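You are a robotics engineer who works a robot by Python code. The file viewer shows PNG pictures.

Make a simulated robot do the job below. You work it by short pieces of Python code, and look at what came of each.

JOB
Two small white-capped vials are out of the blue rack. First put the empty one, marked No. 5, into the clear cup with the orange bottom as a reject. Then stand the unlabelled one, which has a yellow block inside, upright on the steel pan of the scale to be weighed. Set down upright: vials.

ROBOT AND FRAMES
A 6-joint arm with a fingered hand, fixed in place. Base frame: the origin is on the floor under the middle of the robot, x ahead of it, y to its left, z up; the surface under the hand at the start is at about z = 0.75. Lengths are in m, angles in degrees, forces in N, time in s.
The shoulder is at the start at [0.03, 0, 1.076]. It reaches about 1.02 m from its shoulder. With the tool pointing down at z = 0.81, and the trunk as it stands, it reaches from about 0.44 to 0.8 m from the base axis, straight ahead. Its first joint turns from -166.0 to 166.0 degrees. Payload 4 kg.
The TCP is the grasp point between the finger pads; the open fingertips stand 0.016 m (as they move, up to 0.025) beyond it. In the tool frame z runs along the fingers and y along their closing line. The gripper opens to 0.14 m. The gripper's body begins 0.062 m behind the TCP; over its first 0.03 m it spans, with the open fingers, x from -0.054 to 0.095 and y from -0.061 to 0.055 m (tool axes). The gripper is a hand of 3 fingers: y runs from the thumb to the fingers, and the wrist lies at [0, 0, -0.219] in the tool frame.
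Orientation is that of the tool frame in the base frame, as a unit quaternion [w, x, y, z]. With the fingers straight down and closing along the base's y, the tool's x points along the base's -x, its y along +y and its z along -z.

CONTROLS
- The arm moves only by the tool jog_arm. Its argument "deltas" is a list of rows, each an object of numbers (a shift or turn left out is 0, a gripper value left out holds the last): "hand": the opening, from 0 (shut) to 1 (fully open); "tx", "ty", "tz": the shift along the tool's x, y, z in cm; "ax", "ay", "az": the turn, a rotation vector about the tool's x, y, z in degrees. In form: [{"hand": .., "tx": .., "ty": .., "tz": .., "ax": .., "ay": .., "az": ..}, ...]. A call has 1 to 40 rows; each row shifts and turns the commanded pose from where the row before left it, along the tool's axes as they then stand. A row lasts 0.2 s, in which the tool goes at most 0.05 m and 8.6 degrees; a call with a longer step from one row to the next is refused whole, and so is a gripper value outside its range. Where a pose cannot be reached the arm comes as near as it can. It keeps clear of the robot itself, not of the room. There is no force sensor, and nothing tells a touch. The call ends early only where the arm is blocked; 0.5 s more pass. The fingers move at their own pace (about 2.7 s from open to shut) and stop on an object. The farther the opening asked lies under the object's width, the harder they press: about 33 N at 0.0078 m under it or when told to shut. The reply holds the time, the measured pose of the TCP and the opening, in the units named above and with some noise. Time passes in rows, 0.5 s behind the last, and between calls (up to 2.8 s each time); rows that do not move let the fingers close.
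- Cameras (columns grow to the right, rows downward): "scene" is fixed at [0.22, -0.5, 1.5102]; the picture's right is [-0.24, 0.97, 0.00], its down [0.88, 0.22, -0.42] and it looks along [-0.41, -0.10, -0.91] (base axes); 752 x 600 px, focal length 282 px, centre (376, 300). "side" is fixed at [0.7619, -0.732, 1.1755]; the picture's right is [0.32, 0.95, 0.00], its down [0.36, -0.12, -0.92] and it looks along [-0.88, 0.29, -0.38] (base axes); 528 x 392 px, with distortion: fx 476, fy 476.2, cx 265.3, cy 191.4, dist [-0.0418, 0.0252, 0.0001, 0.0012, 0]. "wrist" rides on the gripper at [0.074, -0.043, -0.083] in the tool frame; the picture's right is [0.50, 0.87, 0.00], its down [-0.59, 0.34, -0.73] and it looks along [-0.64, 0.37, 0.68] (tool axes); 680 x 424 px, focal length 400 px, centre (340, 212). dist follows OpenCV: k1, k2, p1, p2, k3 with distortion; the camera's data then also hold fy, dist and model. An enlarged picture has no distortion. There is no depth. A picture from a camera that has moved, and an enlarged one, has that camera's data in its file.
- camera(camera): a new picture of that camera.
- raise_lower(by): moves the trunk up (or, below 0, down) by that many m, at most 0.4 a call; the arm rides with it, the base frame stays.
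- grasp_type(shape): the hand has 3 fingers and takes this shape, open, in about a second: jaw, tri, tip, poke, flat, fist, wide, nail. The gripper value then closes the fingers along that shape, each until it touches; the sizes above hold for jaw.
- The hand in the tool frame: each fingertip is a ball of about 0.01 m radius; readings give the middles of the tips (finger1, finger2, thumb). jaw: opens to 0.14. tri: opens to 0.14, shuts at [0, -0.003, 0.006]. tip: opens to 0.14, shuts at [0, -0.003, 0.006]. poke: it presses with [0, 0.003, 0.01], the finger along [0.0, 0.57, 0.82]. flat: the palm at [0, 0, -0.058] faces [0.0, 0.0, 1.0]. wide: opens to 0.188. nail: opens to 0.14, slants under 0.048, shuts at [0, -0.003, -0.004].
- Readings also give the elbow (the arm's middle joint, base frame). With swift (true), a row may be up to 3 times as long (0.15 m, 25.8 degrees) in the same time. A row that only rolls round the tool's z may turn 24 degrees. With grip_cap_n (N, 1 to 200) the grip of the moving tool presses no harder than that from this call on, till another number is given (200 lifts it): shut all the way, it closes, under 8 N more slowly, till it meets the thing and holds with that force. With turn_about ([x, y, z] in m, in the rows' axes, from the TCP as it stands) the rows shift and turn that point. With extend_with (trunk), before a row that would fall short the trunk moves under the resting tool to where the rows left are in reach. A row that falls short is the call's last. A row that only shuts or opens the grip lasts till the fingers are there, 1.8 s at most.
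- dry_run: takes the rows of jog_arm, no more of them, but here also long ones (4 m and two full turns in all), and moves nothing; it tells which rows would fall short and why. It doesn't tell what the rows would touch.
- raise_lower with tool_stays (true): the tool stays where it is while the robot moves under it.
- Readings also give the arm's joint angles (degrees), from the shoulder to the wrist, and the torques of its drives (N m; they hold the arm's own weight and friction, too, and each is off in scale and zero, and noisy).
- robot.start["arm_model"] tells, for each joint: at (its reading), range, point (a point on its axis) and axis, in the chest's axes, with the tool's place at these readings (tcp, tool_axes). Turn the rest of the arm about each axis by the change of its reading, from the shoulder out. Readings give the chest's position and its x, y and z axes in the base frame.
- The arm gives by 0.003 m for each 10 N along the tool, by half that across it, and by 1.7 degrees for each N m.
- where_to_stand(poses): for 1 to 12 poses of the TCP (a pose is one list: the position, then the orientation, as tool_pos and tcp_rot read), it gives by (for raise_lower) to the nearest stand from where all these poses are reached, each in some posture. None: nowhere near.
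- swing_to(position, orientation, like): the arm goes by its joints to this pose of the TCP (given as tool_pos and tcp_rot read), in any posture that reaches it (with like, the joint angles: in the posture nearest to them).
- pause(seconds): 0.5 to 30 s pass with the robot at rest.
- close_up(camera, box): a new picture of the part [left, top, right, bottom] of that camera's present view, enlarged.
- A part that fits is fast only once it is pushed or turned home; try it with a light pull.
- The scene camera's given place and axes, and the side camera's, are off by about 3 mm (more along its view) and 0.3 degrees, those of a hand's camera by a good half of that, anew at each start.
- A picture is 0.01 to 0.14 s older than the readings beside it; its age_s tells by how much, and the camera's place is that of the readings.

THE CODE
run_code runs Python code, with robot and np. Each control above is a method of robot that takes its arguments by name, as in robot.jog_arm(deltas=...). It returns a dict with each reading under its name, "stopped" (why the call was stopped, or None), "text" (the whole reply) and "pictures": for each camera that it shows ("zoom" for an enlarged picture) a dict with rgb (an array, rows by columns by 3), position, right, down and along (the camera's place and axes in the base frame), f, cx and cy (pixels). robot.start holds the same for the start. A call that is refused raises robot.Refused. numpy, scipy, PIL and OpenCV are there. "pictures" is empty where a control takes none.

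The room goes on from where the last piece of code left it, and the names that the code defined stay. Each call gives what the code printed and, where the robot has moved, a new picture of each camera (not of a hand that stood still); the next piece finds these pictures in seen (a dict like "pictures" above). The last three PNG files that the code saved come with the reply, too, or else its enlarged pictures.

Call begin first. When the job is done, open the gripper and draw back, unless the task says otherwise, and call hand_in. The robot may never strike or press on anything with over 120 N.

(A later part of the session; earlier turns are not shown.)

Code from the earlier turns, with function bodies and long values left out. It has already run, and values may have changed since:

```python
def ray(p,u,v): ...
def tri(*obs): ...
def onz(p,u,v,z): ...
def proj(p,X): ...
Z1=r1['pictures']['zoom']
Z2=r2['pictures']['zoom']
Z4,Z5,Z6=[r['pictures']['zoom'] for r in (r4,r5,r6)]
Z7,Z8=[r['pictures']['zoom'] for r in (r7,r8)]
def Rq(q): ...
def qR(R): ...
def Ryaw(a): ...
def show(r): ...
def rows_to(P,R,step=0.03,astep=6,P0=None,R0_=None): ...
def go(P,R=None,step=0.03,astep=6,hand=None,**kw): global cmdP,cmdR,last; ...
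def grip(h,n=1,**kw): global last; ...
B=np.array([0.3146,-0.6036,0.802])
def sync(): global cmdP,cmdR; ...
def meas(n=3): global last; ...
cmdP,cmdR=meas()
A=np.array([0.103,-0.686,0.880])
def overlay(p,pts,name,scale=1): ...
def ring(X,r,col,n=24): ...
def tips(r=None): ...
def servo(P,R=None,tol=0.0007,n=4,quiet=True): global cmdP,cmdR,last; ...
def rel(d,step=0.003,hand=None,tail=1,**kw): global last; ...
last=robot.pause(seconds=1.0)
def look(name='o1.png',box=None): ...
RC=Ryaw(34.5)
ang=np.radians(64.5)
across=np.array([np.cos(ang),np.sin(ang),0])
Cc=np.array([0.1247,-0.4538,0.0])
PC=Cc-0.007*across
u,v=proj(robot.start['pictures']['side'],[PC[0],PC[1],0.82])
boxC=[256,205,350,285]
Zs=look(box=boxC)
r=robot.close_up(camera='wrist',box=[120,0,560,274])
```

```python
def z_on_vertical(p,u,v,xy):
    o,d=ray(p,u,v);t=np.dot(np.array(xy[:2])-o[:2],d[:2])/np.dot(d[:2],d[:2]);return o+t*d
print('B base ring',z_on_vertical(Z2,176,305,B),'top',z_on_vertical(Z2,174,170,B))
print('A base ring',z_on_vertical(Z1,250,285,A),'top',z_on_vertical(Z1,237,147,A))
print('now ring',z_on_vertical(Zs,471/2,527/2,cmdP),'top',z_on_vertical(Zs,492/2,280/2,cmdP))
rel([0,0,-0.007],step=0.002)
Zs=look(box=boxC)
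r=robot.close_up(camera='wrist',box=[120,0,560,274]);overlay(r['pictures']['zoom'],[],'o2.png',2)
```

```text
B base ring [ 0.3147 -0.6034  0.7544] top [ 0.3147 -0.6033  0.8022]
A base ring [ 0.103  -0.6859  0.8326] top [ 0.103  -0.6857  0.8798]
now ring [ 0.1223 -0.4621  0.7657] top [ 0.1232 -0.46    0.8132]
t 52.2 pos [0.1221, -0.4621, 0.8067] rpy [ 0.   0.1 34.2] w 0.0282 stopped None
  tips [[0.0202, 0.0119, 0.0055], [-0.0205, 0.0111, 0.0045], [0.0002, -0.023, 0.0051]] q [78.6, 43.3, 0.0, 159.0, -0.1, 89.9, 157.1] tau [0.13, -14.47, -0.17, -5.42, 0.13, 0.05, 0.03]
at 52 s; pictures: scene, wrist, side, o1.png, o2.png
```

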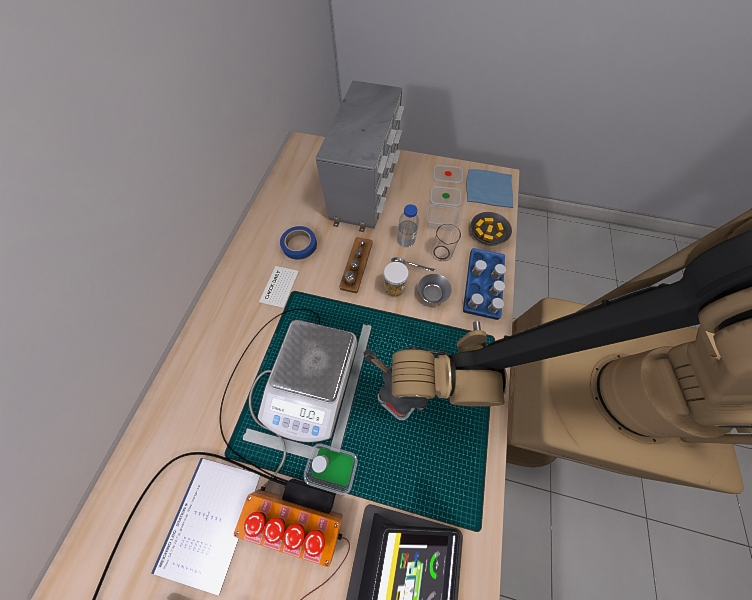

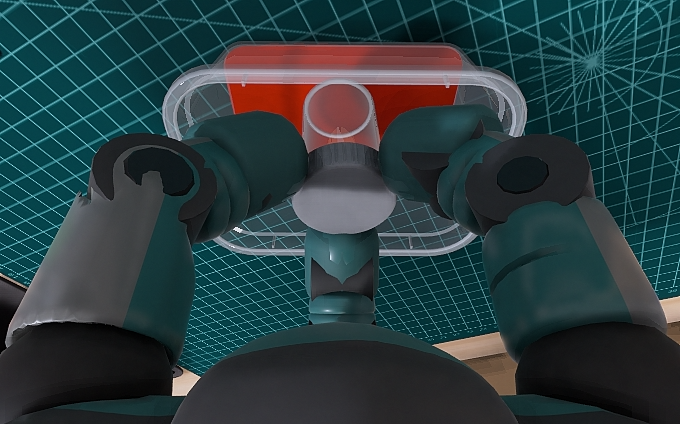

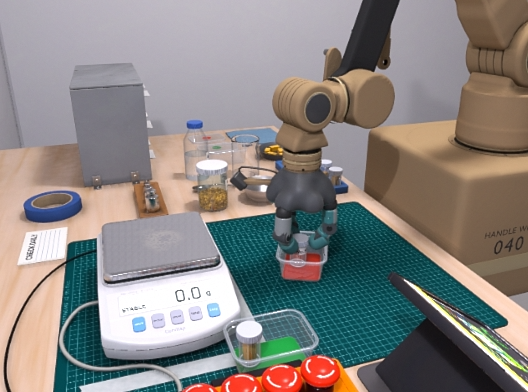

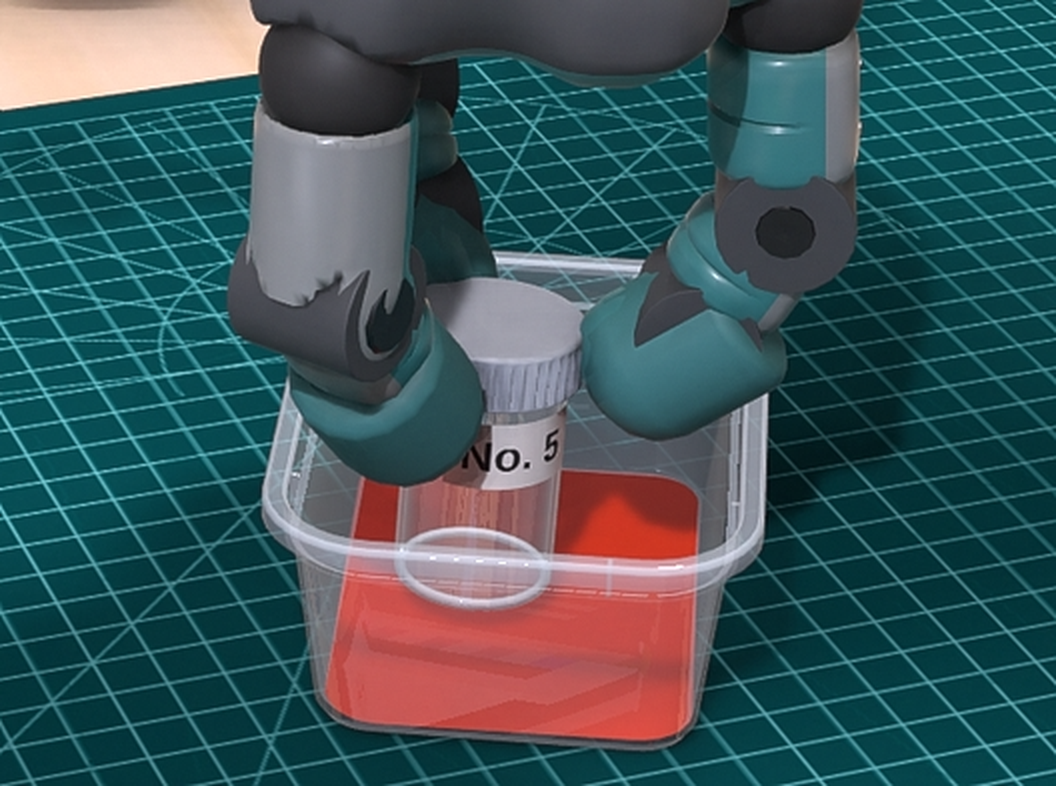

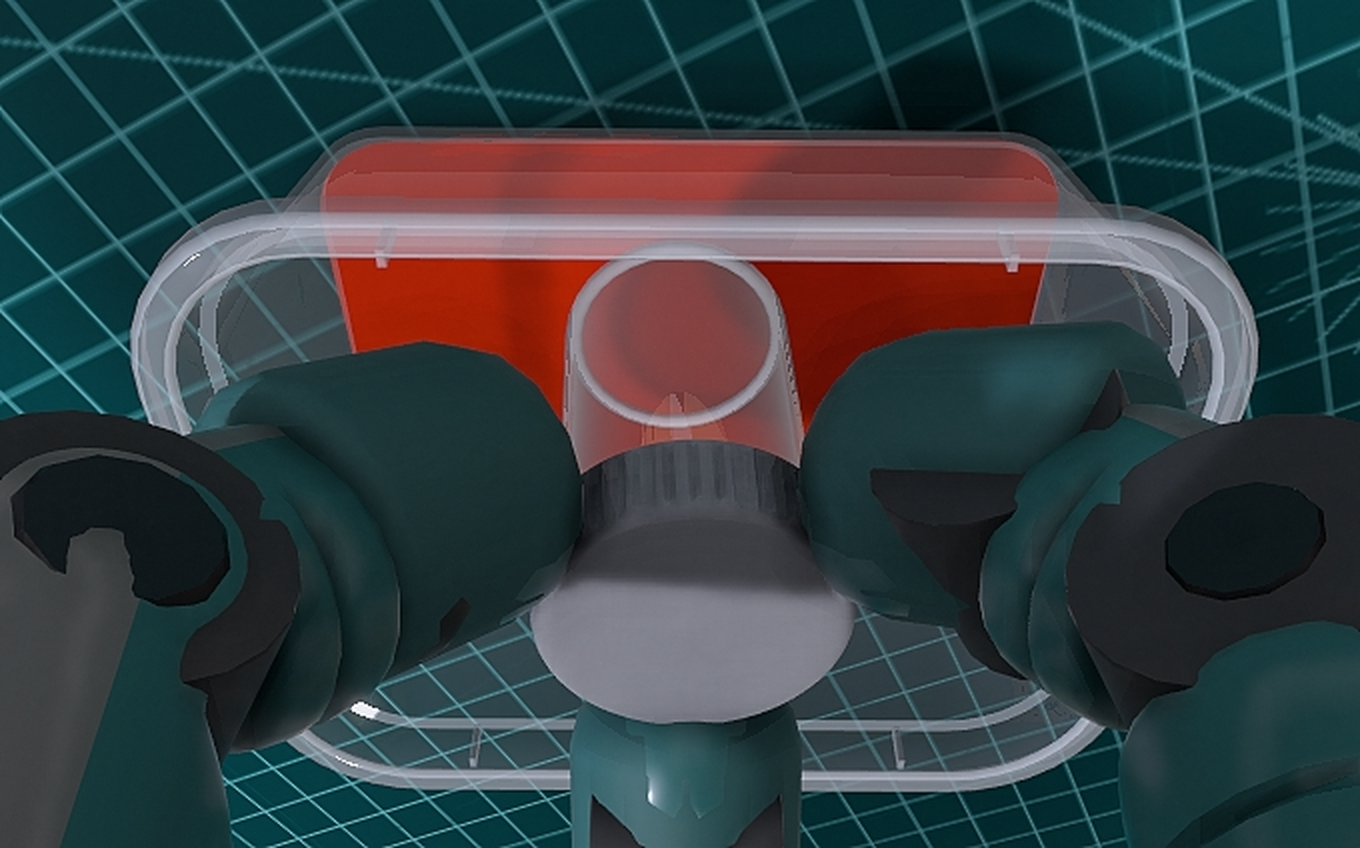

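```python
print('now ring',z_on_vertical(Zs,474/2,567/2,cmdP))
rel([0,0,-0.003],step=0.001)
Zs=look('o1.png',box=boxC)
rel([0,0,-0.0012],step=0.001,tail=2)
Zs2=look('o2.png',box=boxC)
r=robot.close_up(camera='wrist',box=[120,0,560,274]);overlay(r['pictures']['zoom'],[],'o3.png',2)
```

```text
now ring [ 0.1224 -0.4614  0.7577]
t 53.7 pos [0.1216, -0.4596, 0.805] rpy [ 0.   0.1 34.2] w 0.0277 stopped None
  tips [[0.0202, 0.0119, 0.0055], [-0.0205, 0.0111, 0.0045], [0.0002, -0.023, 0.0051]] q [78.7, 43.7, 0.0, 159.5, -0.1, 89.9, 156.9] tau [0.0, -14.1, -0.01, -5.43, 0.15, 0.06, 0.03]
t 55.0 pos [0.1224, -0.4606, 0.8042] rpy [ 0.   0.1 34.2] w 0.0277 stopped None
  tips [[0.0202, 0.0119, 0.0055], [-0.0205, 0.0111, 0.0045], [0.0002, -0.023, 0.0051]] q [78.6, 43.7, 0.0, 159.5, -0.1, 89.9, 157.1] tau [0.25, -14.16, -0.27, -5.56, 0.16, 0.07, 0.01]
at 55 s; pictures: scene, wrist, side, o1.png, o2.png, o3.png
```

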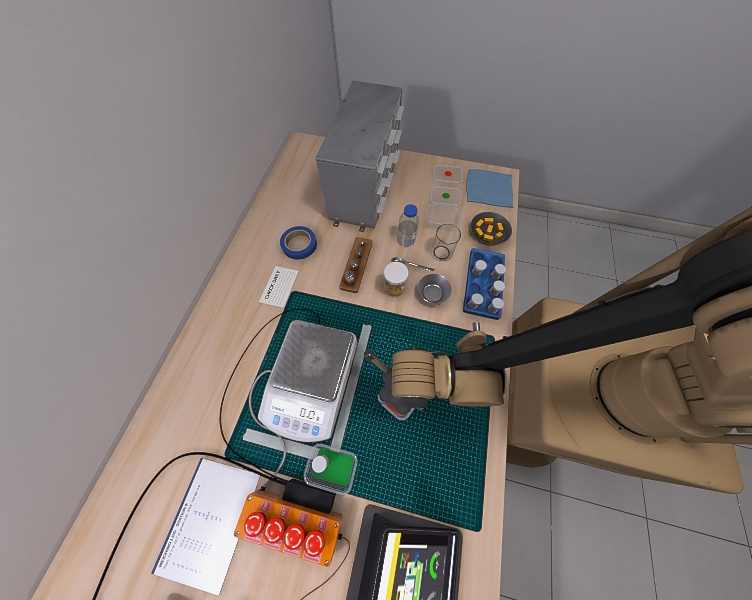

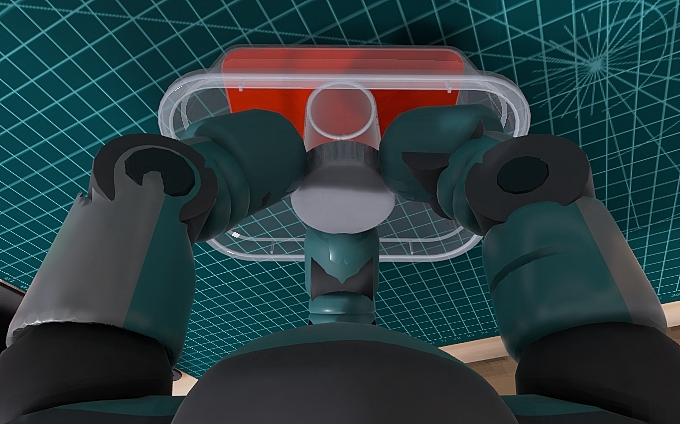

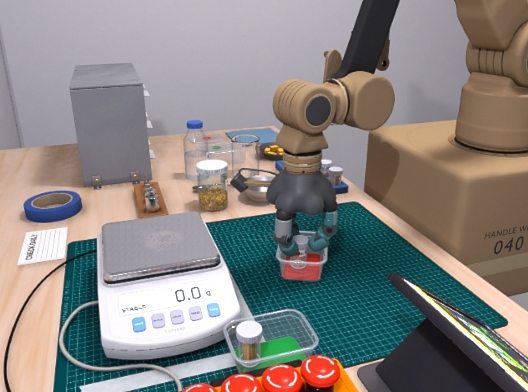

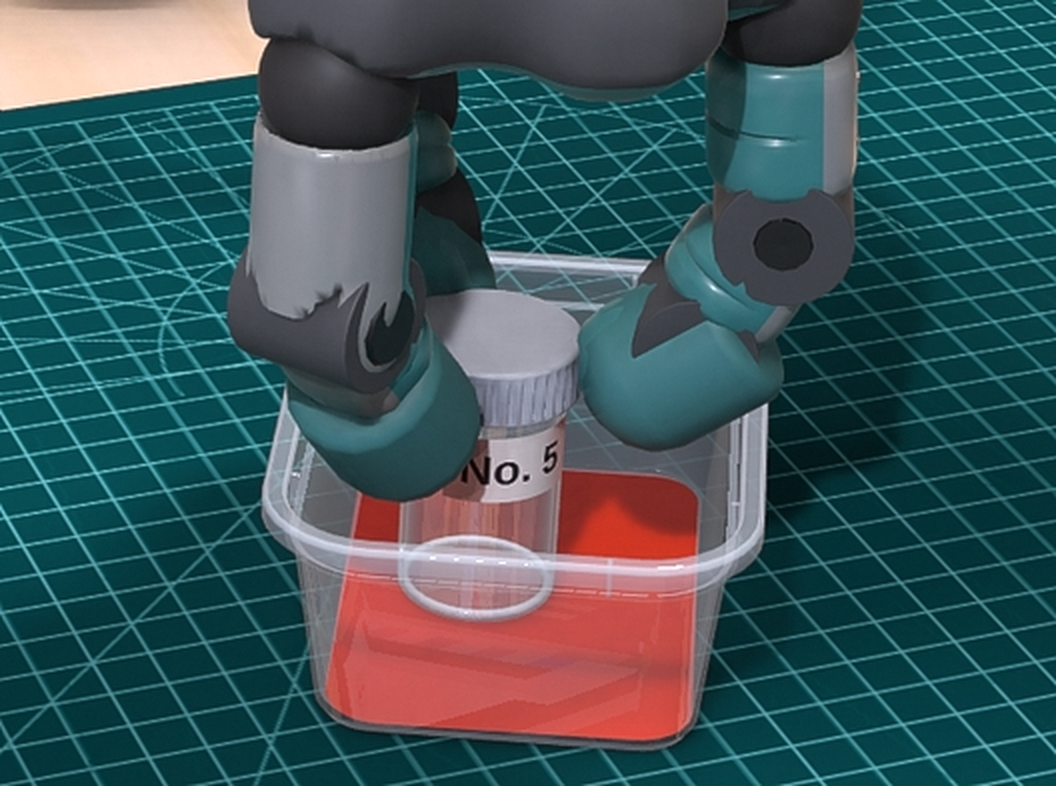

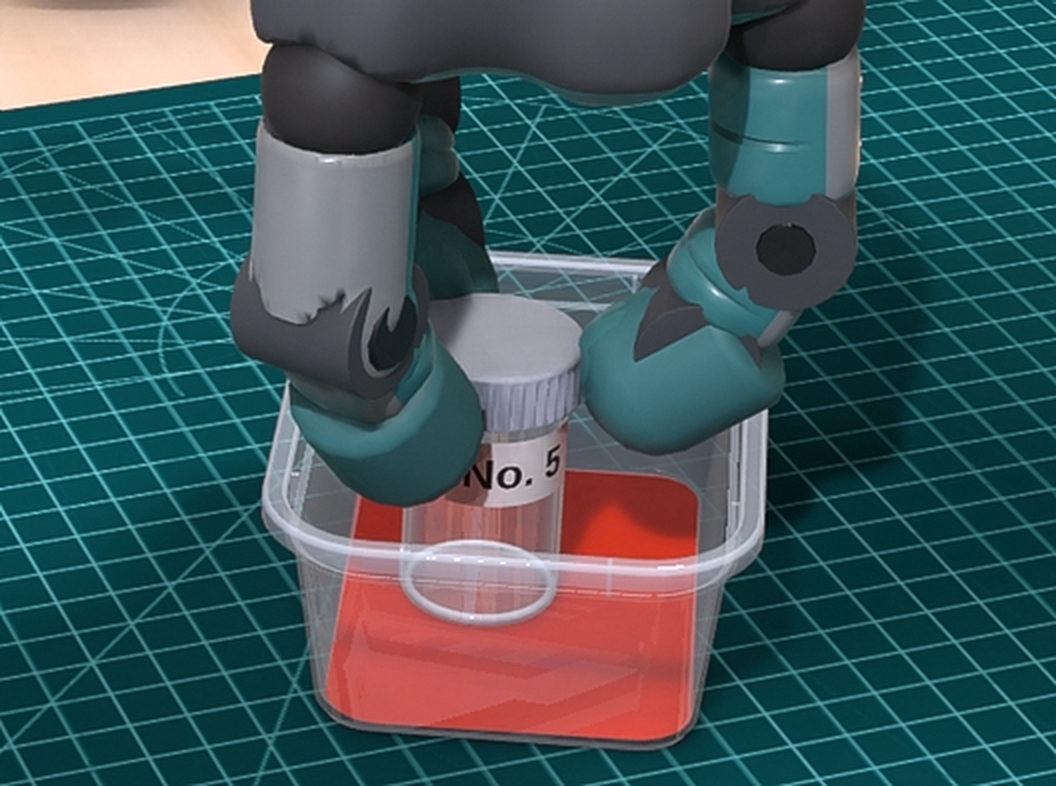

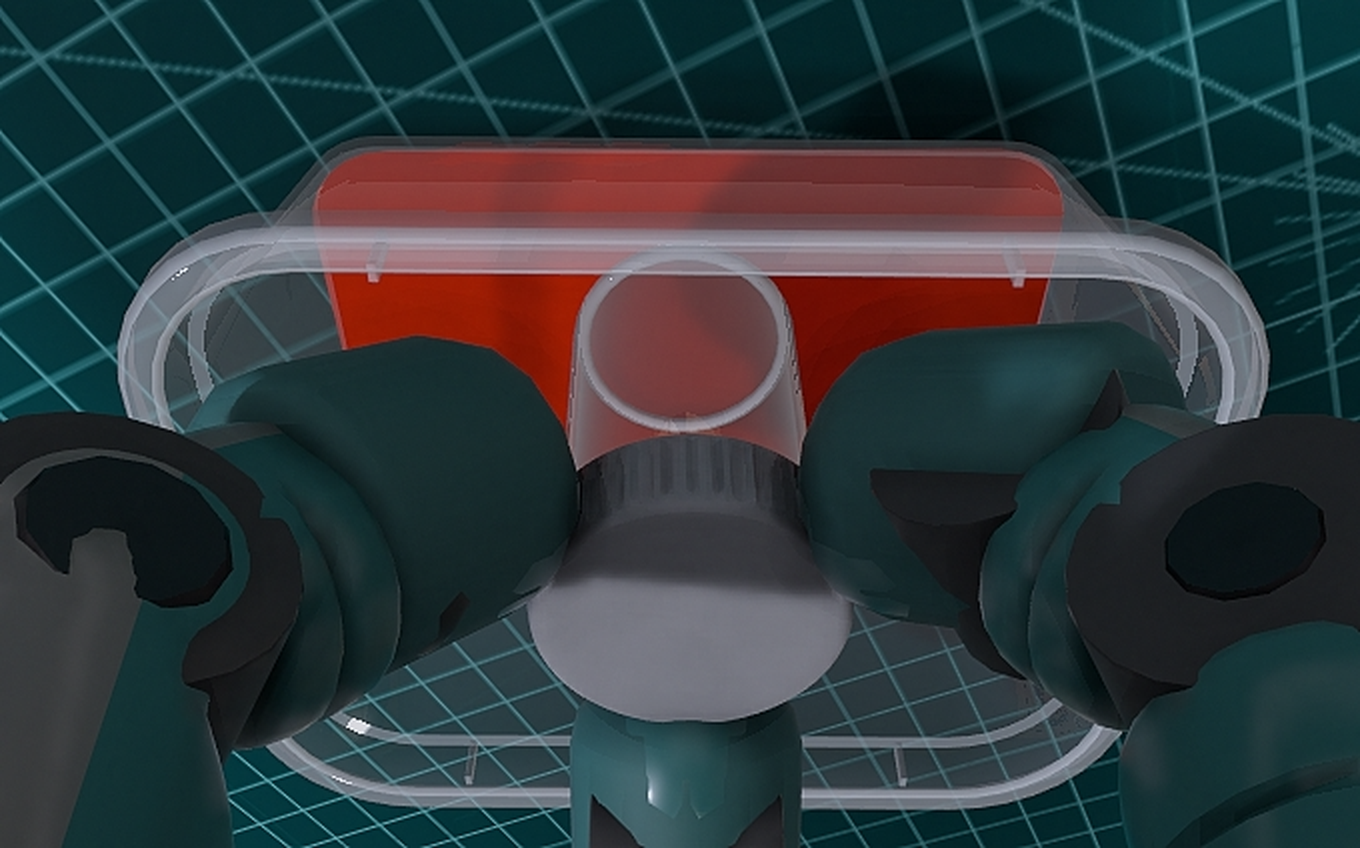

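```python
rel([0,0,-0.0006],step=0.001,tail=1)
Zs=look('o1.png',box=boxC)
grip(0.25,3)
Zs2=look('o2.png',box=boxC)
r=robot.close_up(camera='wrist',box=[120,0,560,274]);overlay(r['pictures']['zoom'],[],'o3.png',2)
```

```text
t 55.9 pos [0.1217, -0.4601, 0.8041] rpy [ 0.   0.  34.4] w 0.0284 stopped None
  tips [[0.0202, 0.0119, 0.0055], [-0.0205, 0.0111, 0.0045], [0.0002, -0.023, 0.0051]] q [78.6, 43.7, 0.0, 159.7, -0.1, 89.9, 157.1] tau [0.17, -13.85, -0.12, -5.26, 0.13, 0.07, 0.03]
t 57.4 pos [0.1217, -0.4602, 0.804] rpy [ 0.   0.  34.4] w 0.0348 stopped None
  tips [[0.0237, 0.0135, 0.0051], [-0.0244, 0.0144, 0.0057], [-0.0002, -0.0266, 0.0051]] q [78.6, 43.7, 0.0, 159.7, -0.1, 89.9, 157.1] tau [0.27, -14.28, 0.14, -5.42, 0.14, 0.1, 0.03]
at 57 s; pictures: scene, wrist, side, o1.png, o2.png, o3.png
```

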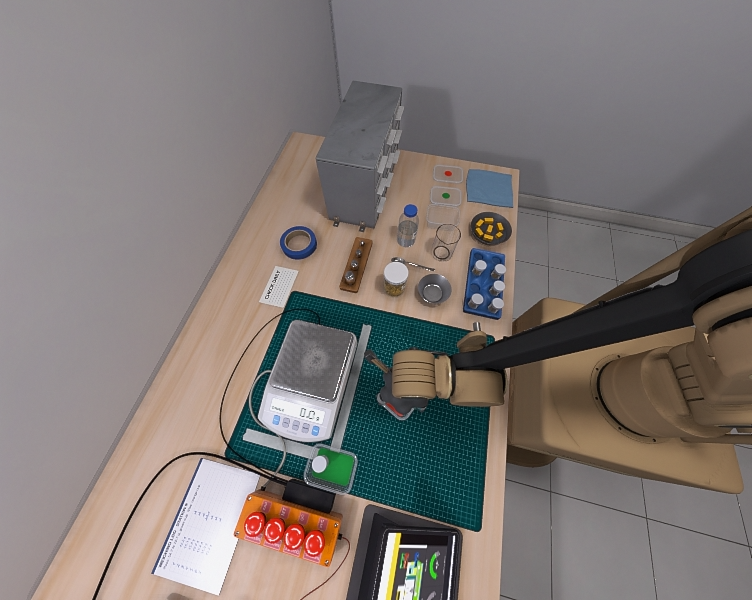

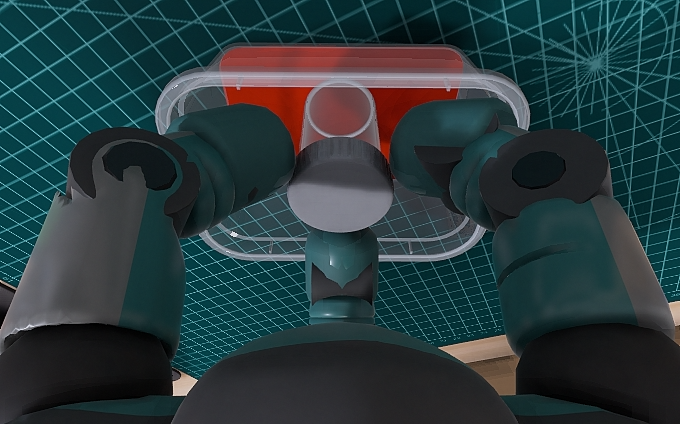

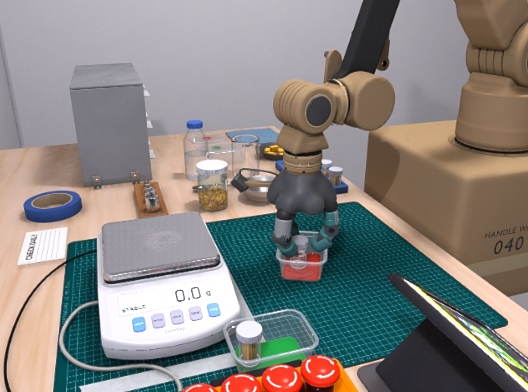

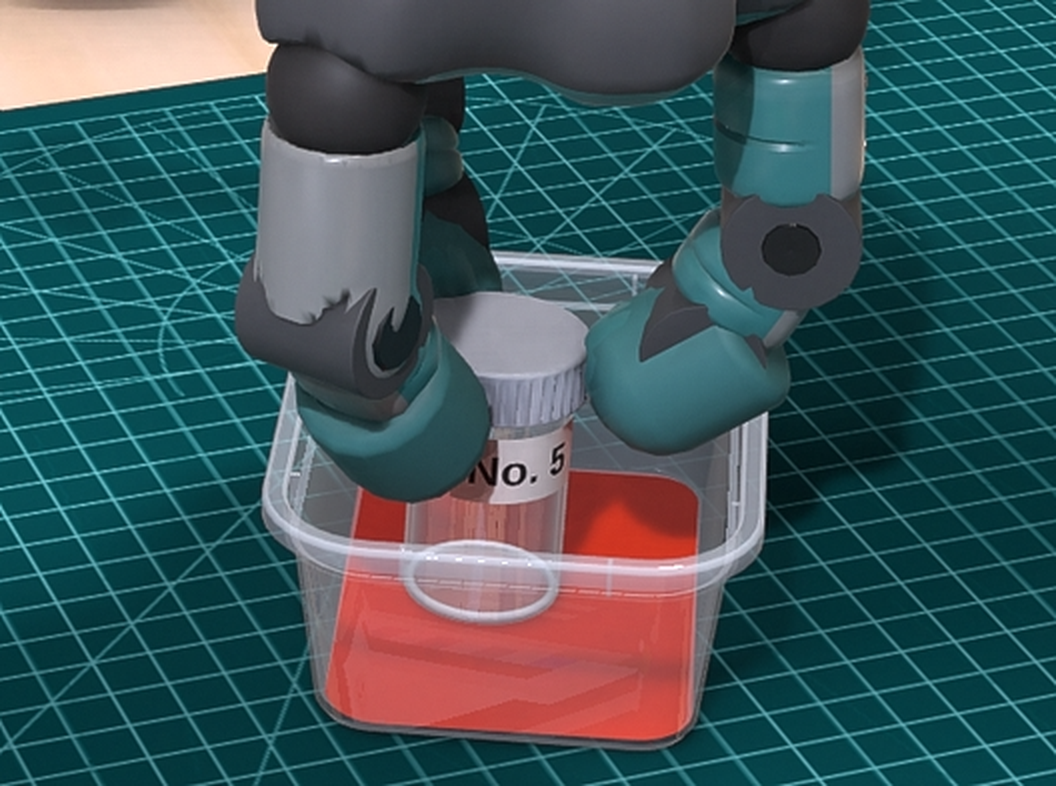

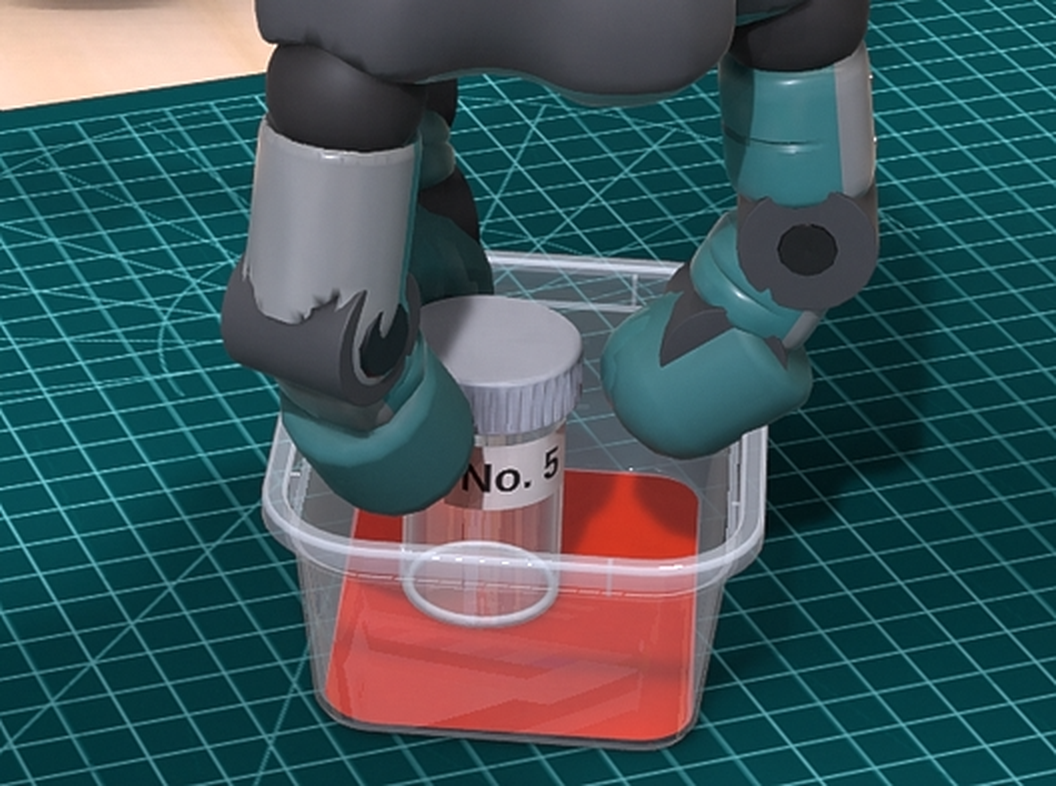

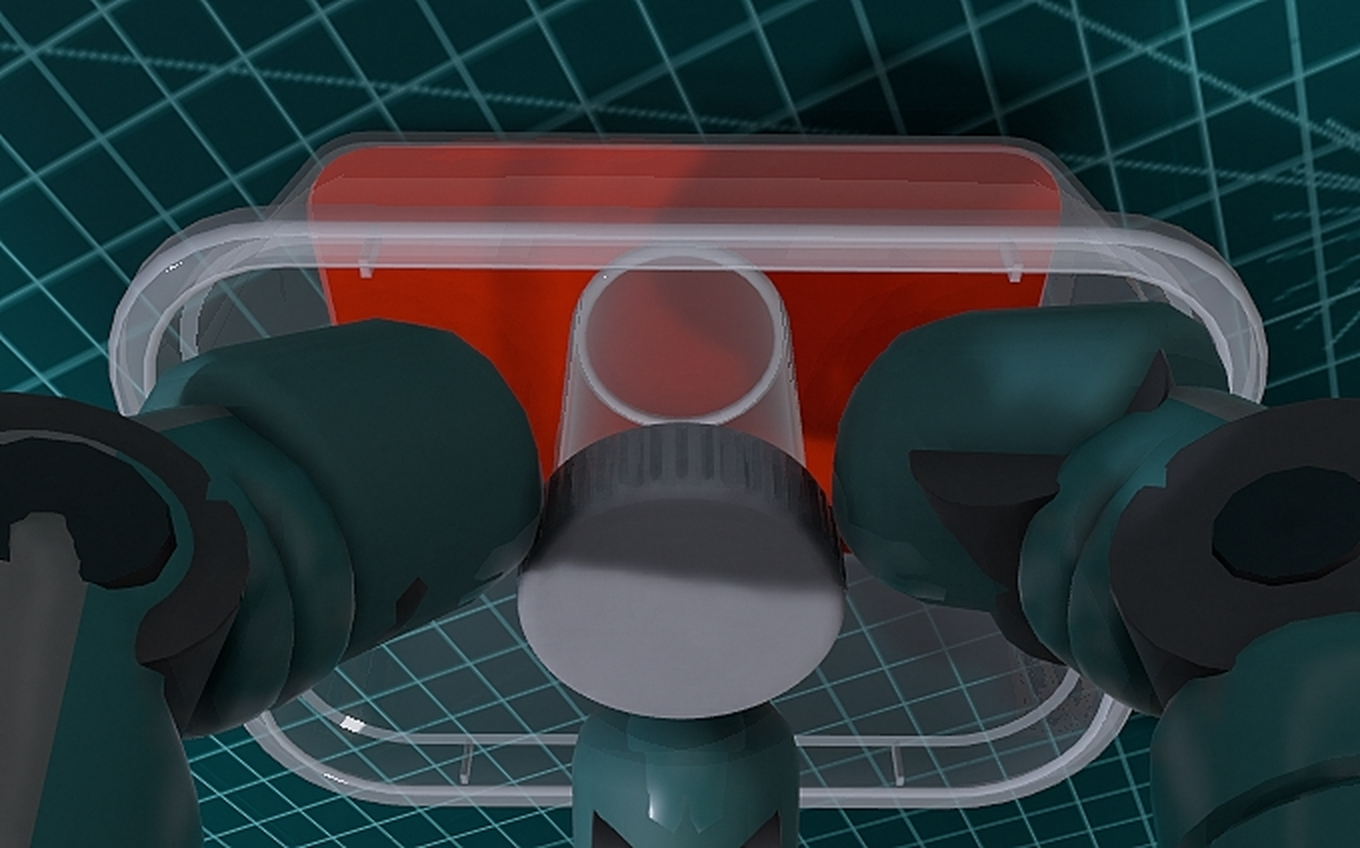

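```python
rel([0.0004,-0.0007,0.001],step=0.002,tail=0)
rel([0,0,0.006],step=0.002,tail=0)
rel([0,0,0.02],step=0.004,hand=0.31,tail=0)
Zs=look('o1.png',box=boxC)
rel([0,0,0.10],step=0.02,tail=0)
Zs2=look('o2.png',box=boxC)
```

```text
t 57.9 pos [0.1228, -0.461, 0.804] rpy [ 0.   0.1 34.3] w 0.0337 stopped None
  tips [[0.0237, 0.0135, 0.0051], [-0.0244, 0.0144, 0.0057], [0.0001, -0.0274, 0.006]] q [78.6, 43.9, 0.0, 159.6, -0.1, 89.9, 157.1] tau [0.27, -13.98, 0.02, -5.36, 0.17, 0.12, 0.06]
t 59.0 pos [0.1227, -0.4609, 0.8119] rpy [ 0.   0.1 34.4] w 0.0337 stopped None
  tips [[0.0237, 0.0135, 0.0051], [-0.0244, 0.0144, 0.0057], [0.0001, -0.0274, 0.006]] q [78.6, 42.7, 0.0, 158.6, -0.1, 89.9, 157.1] tau [0.34, -14.15, -0.19, -5.45, 0.16, 0.05, 0.02]
t 60.5 pos [0.123, -0.461, 0.8308] rpy [ 0.   0.1 34.4] w 0.042 stopped None
  tips [[0.0263, 0.0155, 0.0047], [-0.0282, 0.0156, 0.0056], [-0.0002, -0.0313, 0.0048]] q [78.7, 39.6, 0.0, 155.7, -0.1, 89.9, 157.0] tau [0.45, -13.7, 0.05, -5.83, 0.11, 0.13, -0.05]
t 61.9 pos [0.1216, -0.4601, 0.9292] rpy [ 0.   0.1 34.4] w 0.0421 stopped None
  tips [[0.0263, 0.0155, 0.0047], [-0.0282, 0.0156, 0.0056], [-0.0002, -0.0313, 0.0048]] q [78.7, 24.9, 0.0, 140.0, -0.1, 89.9, 156.9] tau [0.09, -12.33, -0.08, -7.11, 0.12, -0.05, 0.06]
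at 62 s; pictures: scene, wrist, side, o1.png, o2.png
```

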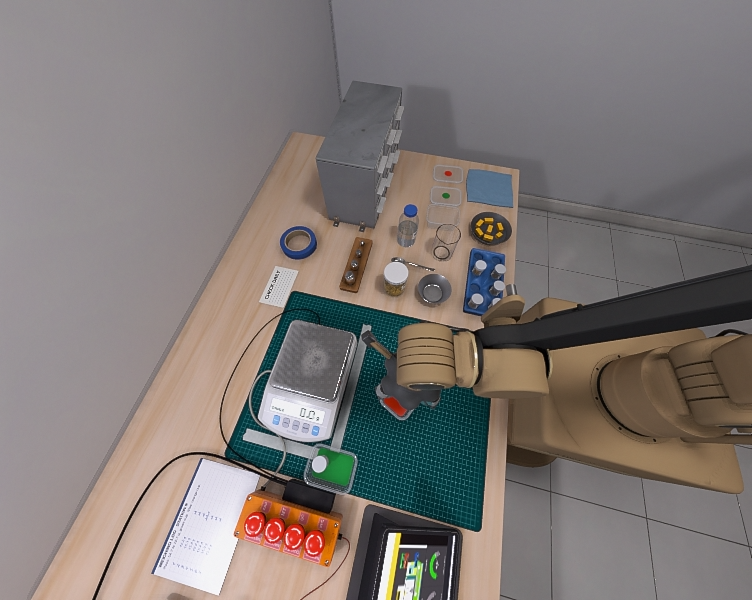

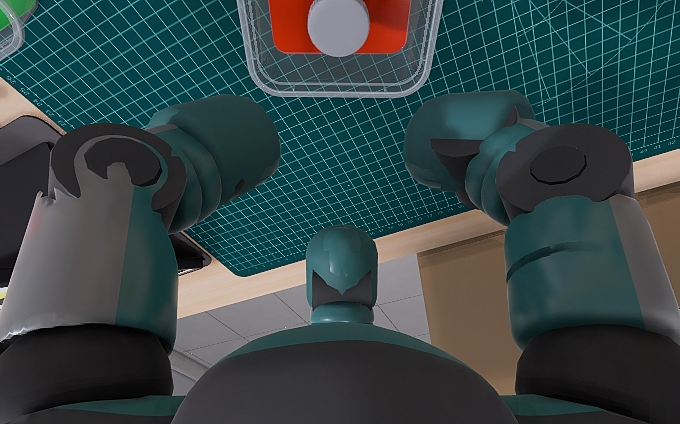

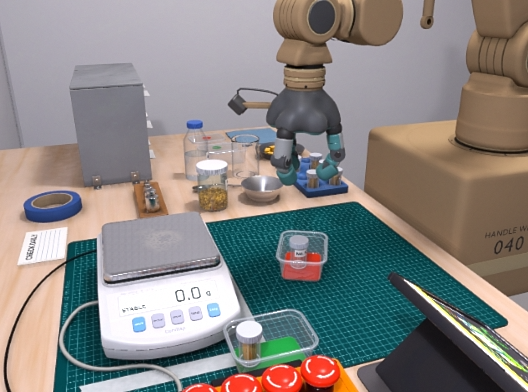

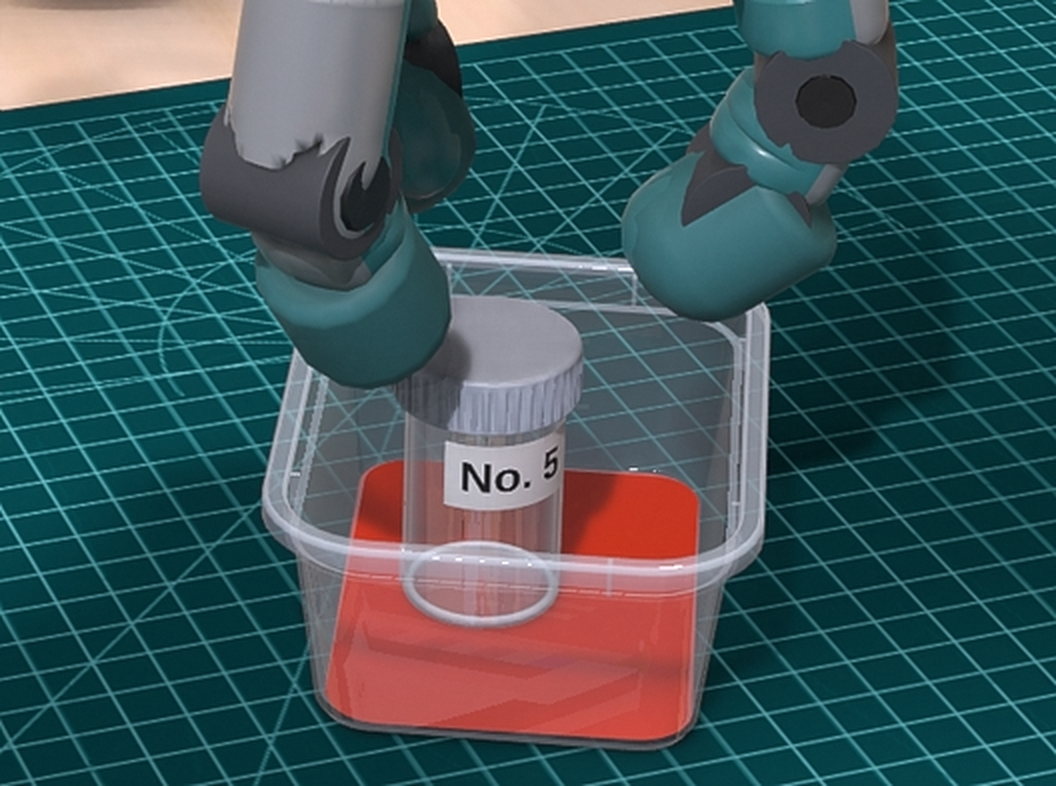

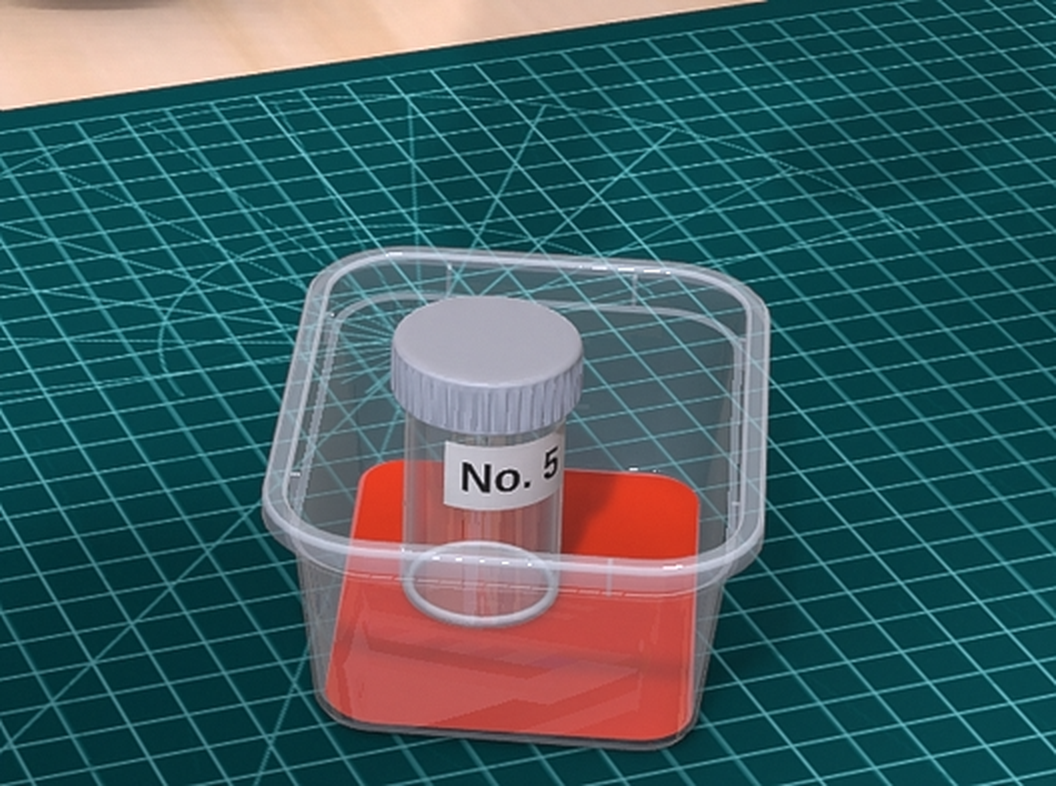

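```python
print('button4',tri((Z8,228,353),(Z7,273,435)),'button3',tri((Z8,173,366),(Z7,213,415)))
print('tablet corner',tri((Z8,330,219),(Z7,478,394)))
print('black box',[onz(Z5,u,v,0.785) for u,v in [(62,365),(343,442),(318,560),(28,475)]])
RB=Ryaw(60)
sync();go([0.22,-0.56,0.95],Ryaw(50),step=0.02)
sync();go([B[0],B[1],0.93],RB,step=0.02)
sync();go([B[0],B[1],0.86],RB,step=0.01)
boxB=[200,280,330,378]
Zs=look('o1.png',box=boxB)
r=robot.close_up(camera='wrist',box=[180,0,500,200]);Zw=r['pictures']['zoom'];overlay(Zw,ring(B,0.016,'yellow'),'o3.png',2)
```

```text
button4 (array([ 0.4343, -0.5663,  0.8376]), [0.0003, 0.0003]) button3 (array([ 0.4341, -0.6072,  0.8383]), [0.0003, 0.0003])
tablet corner (array([ 0.3695, -0.4476,  0.8827]), [0.0023, 0.0023])
black box [array([ 0.3639, -0.6631,  0.785 ]), array([ 0.3616, -0.5568,  0.785 ]), array([ 0.3967, -0.5549,  0.785 ]), array([ 0.3981, -0.6626,  0.785 ])]
t 63.8 pos [0.2215, -0.5604, 0.9527] rpy [-0.  -0.4 50.1] w 0.0421 stopped None
  tips [[0.0263, 0.0155, 0.0047], [-0.0282, 0.0156, 0.0056], [-0.0002, -0.0313, 0.0048]] q [71.3, 37.0, 0.0, 125.6, 0.3, 90.1, 148.7] tau [1.0, -15.93, 0.11, -8.39, 0.2, 0.05, -0.01]
t 65.5 pos [0.3124, -0.6052, 0.9303] rpy [ 0.1  0.2 59.9] w 0.0421 stopped None
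  tips [[0.0263, 0.0155, 0.0047], [-0.0282, 0.0156, 0.0056], [-0.0002, -0.0313, 0.0048]] q [64.9, 49.1, 0.0, 119.3, -0.3, 90.0, 145.2] tau [0.72, -19.1, -0.04, -8.75, 0.2, 0.0, 0.01]
t 67.5 pos [0.3149, -0.602, 0.8582] rpy [ 0.   0.3 59.9] w 0.0421 stopped None
  tips [[0.0263, 0.0155, 0.0047], [-0.0282, 0.0156, 0.0056], [-0.0002, -0.0313, 0.0048]] q [64.5, 55.4, 0.0, 127.5, -0.3, 89.9, 145.6] tau [0.47, -19.49, -0.11, -8.49, 0.18, 0.04, -0.01]
at 67 s; pictures: scene, wrist, side, o1.png, o3.png
```

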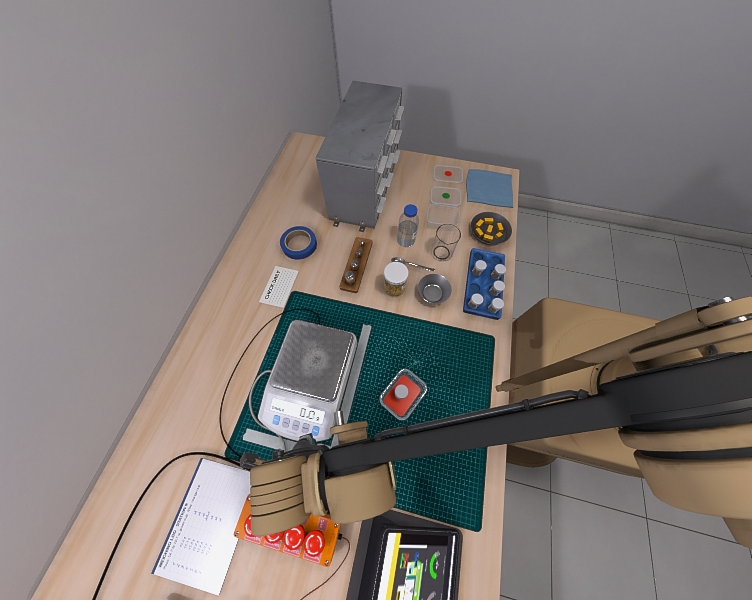

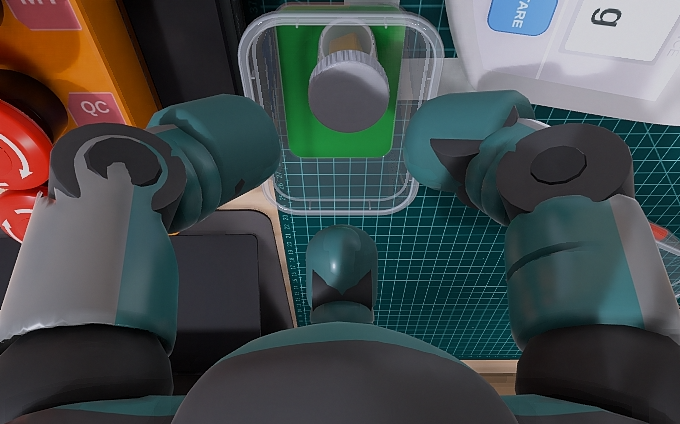

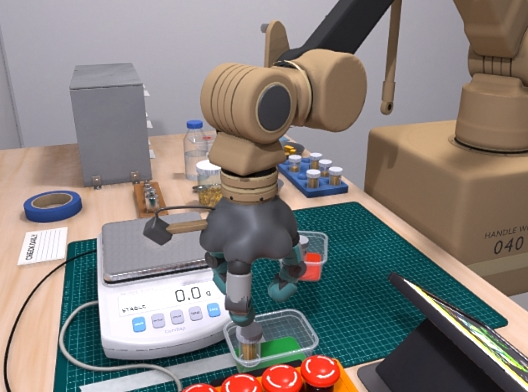

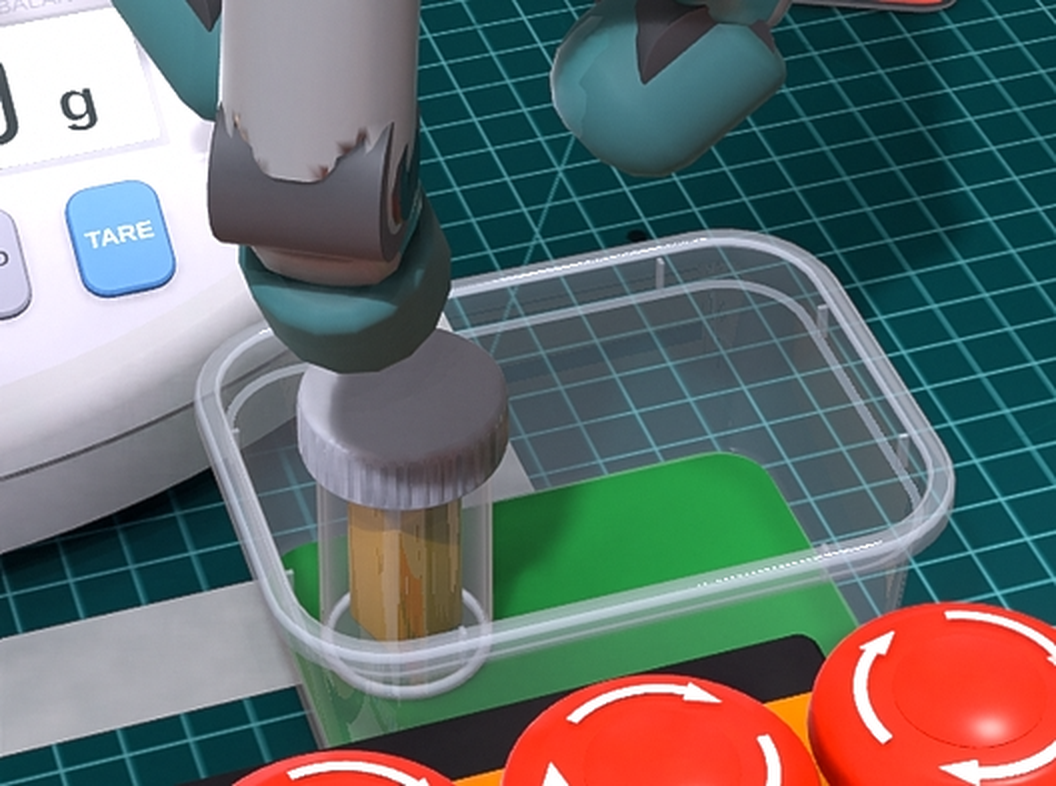

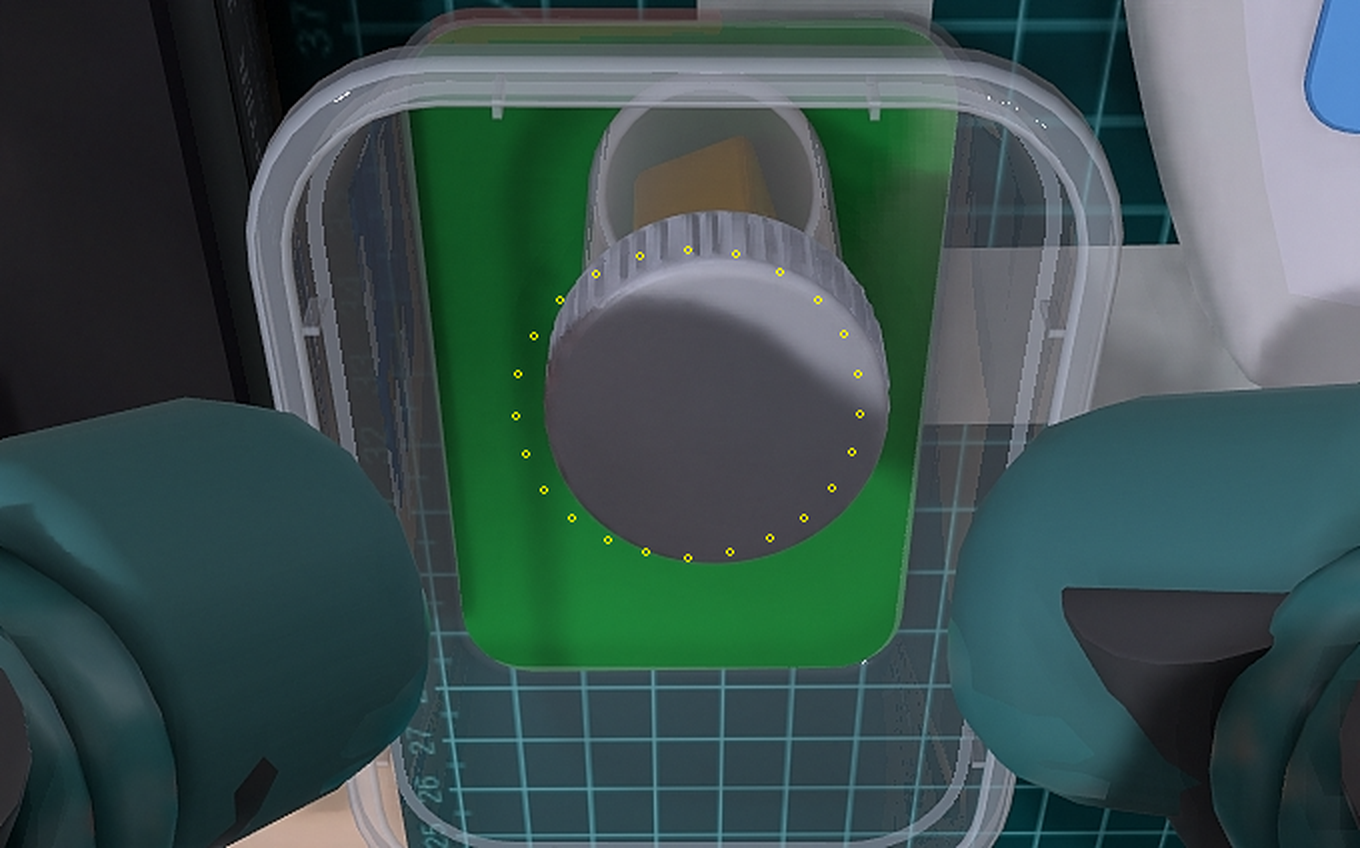

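```python
Bw=onz(Zw,717/2,408/2,0.802);print('B wrist',Bw)
for nm,(u,v) in dict(Lin=(290,240),Lout=(249,240),Rin=(1075,240),Rout=(1119,240),Nin=(690,72),Nout=(690,50),cLin=(345,108),cRin=(1020,108),Lin2=(312,400),Rin2=(1055,400)).items():
    print(nm,onz(Zw,u/2,v/2,0.7915))
# rim height from ribs / rim seen by side + wrist + scene
print('side near-left outer', [onz(Zs,u/2,v/2,0.7915) for u,v in [(240,530),(252,520),(600,592),(600,608),(560,268),(560,280)]])
def rr(cx,cy,hx,hy,r,n=200):
    pts=[]
    for sx,sy,a0 in [(1,1,0),(-1,1,90),(-1,-1,180),(1,-1,270)]:
        for a in np.radians(np.linspace(a0,a0+90,12)): pts.append([cx+sx*(hx-r)+r*np.cos(a),cy+sy*(hy-r)+r*np.sin(a)])
    pts=np.array(pts+[pts[0]]);s=np.r_[0,np.cumsum(np.linalg.norm(np.diff(pts,axis=0),axis=1))];t=np.linspace(0,s[-1],n)
    return np.c_[np.interp(t,s,pts[:,0]),np.interp(t,s,pts[:,1])]
rim=np.c_[rr(0.3150,-0.5775,0.0385,0.049,0.015),np.full(200,0.7915)]
overlay(Zw,[(p,0,'red') for p in rim[::2]],'o1.png',2)
overlay(Zs,[(p+[0.002,0,0],0,'red') for p in rim[::2]],'o2.png',2)
```

```text
B wrist [ 0.312  -0.6043  0.802 ]
Lin [ 0.3512 -0.6155  0.7915]
Lout [ 0.355  -0.6155  0.7915]
Rin [ 0.2789 -0.6152  0.7915]
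Rout [ 0.2749 -0.6151  0.7915]
Nin [ 0.3144 -0.6302  0.7915]
Nout [ 0.3144 -0.632   0.7915]
cLin [ 0.3444 -0.6273  0.7915]
cRin [ 0.2857 -0.6271  0.7915]
Lin2 [ 0.3518 -0.5991  0.7915]
Rin2 [ 0.2782 -0.5987  0.7915]
side near-left outer [array([ 0.3243, -0.6315,  0.7915]), array([ 0.3227, -0.6293,  0.7915]), array([ 0.3536, -0.5852,  0.7915]), array([ 0.3567, -0.5863,  0.7915]), array([ 0.2801, -0.5662,  0.7915]), array([ 0.283 , -0.5672,  0.7915])]
at 67 s; pictures: o1.png, o2.png
```

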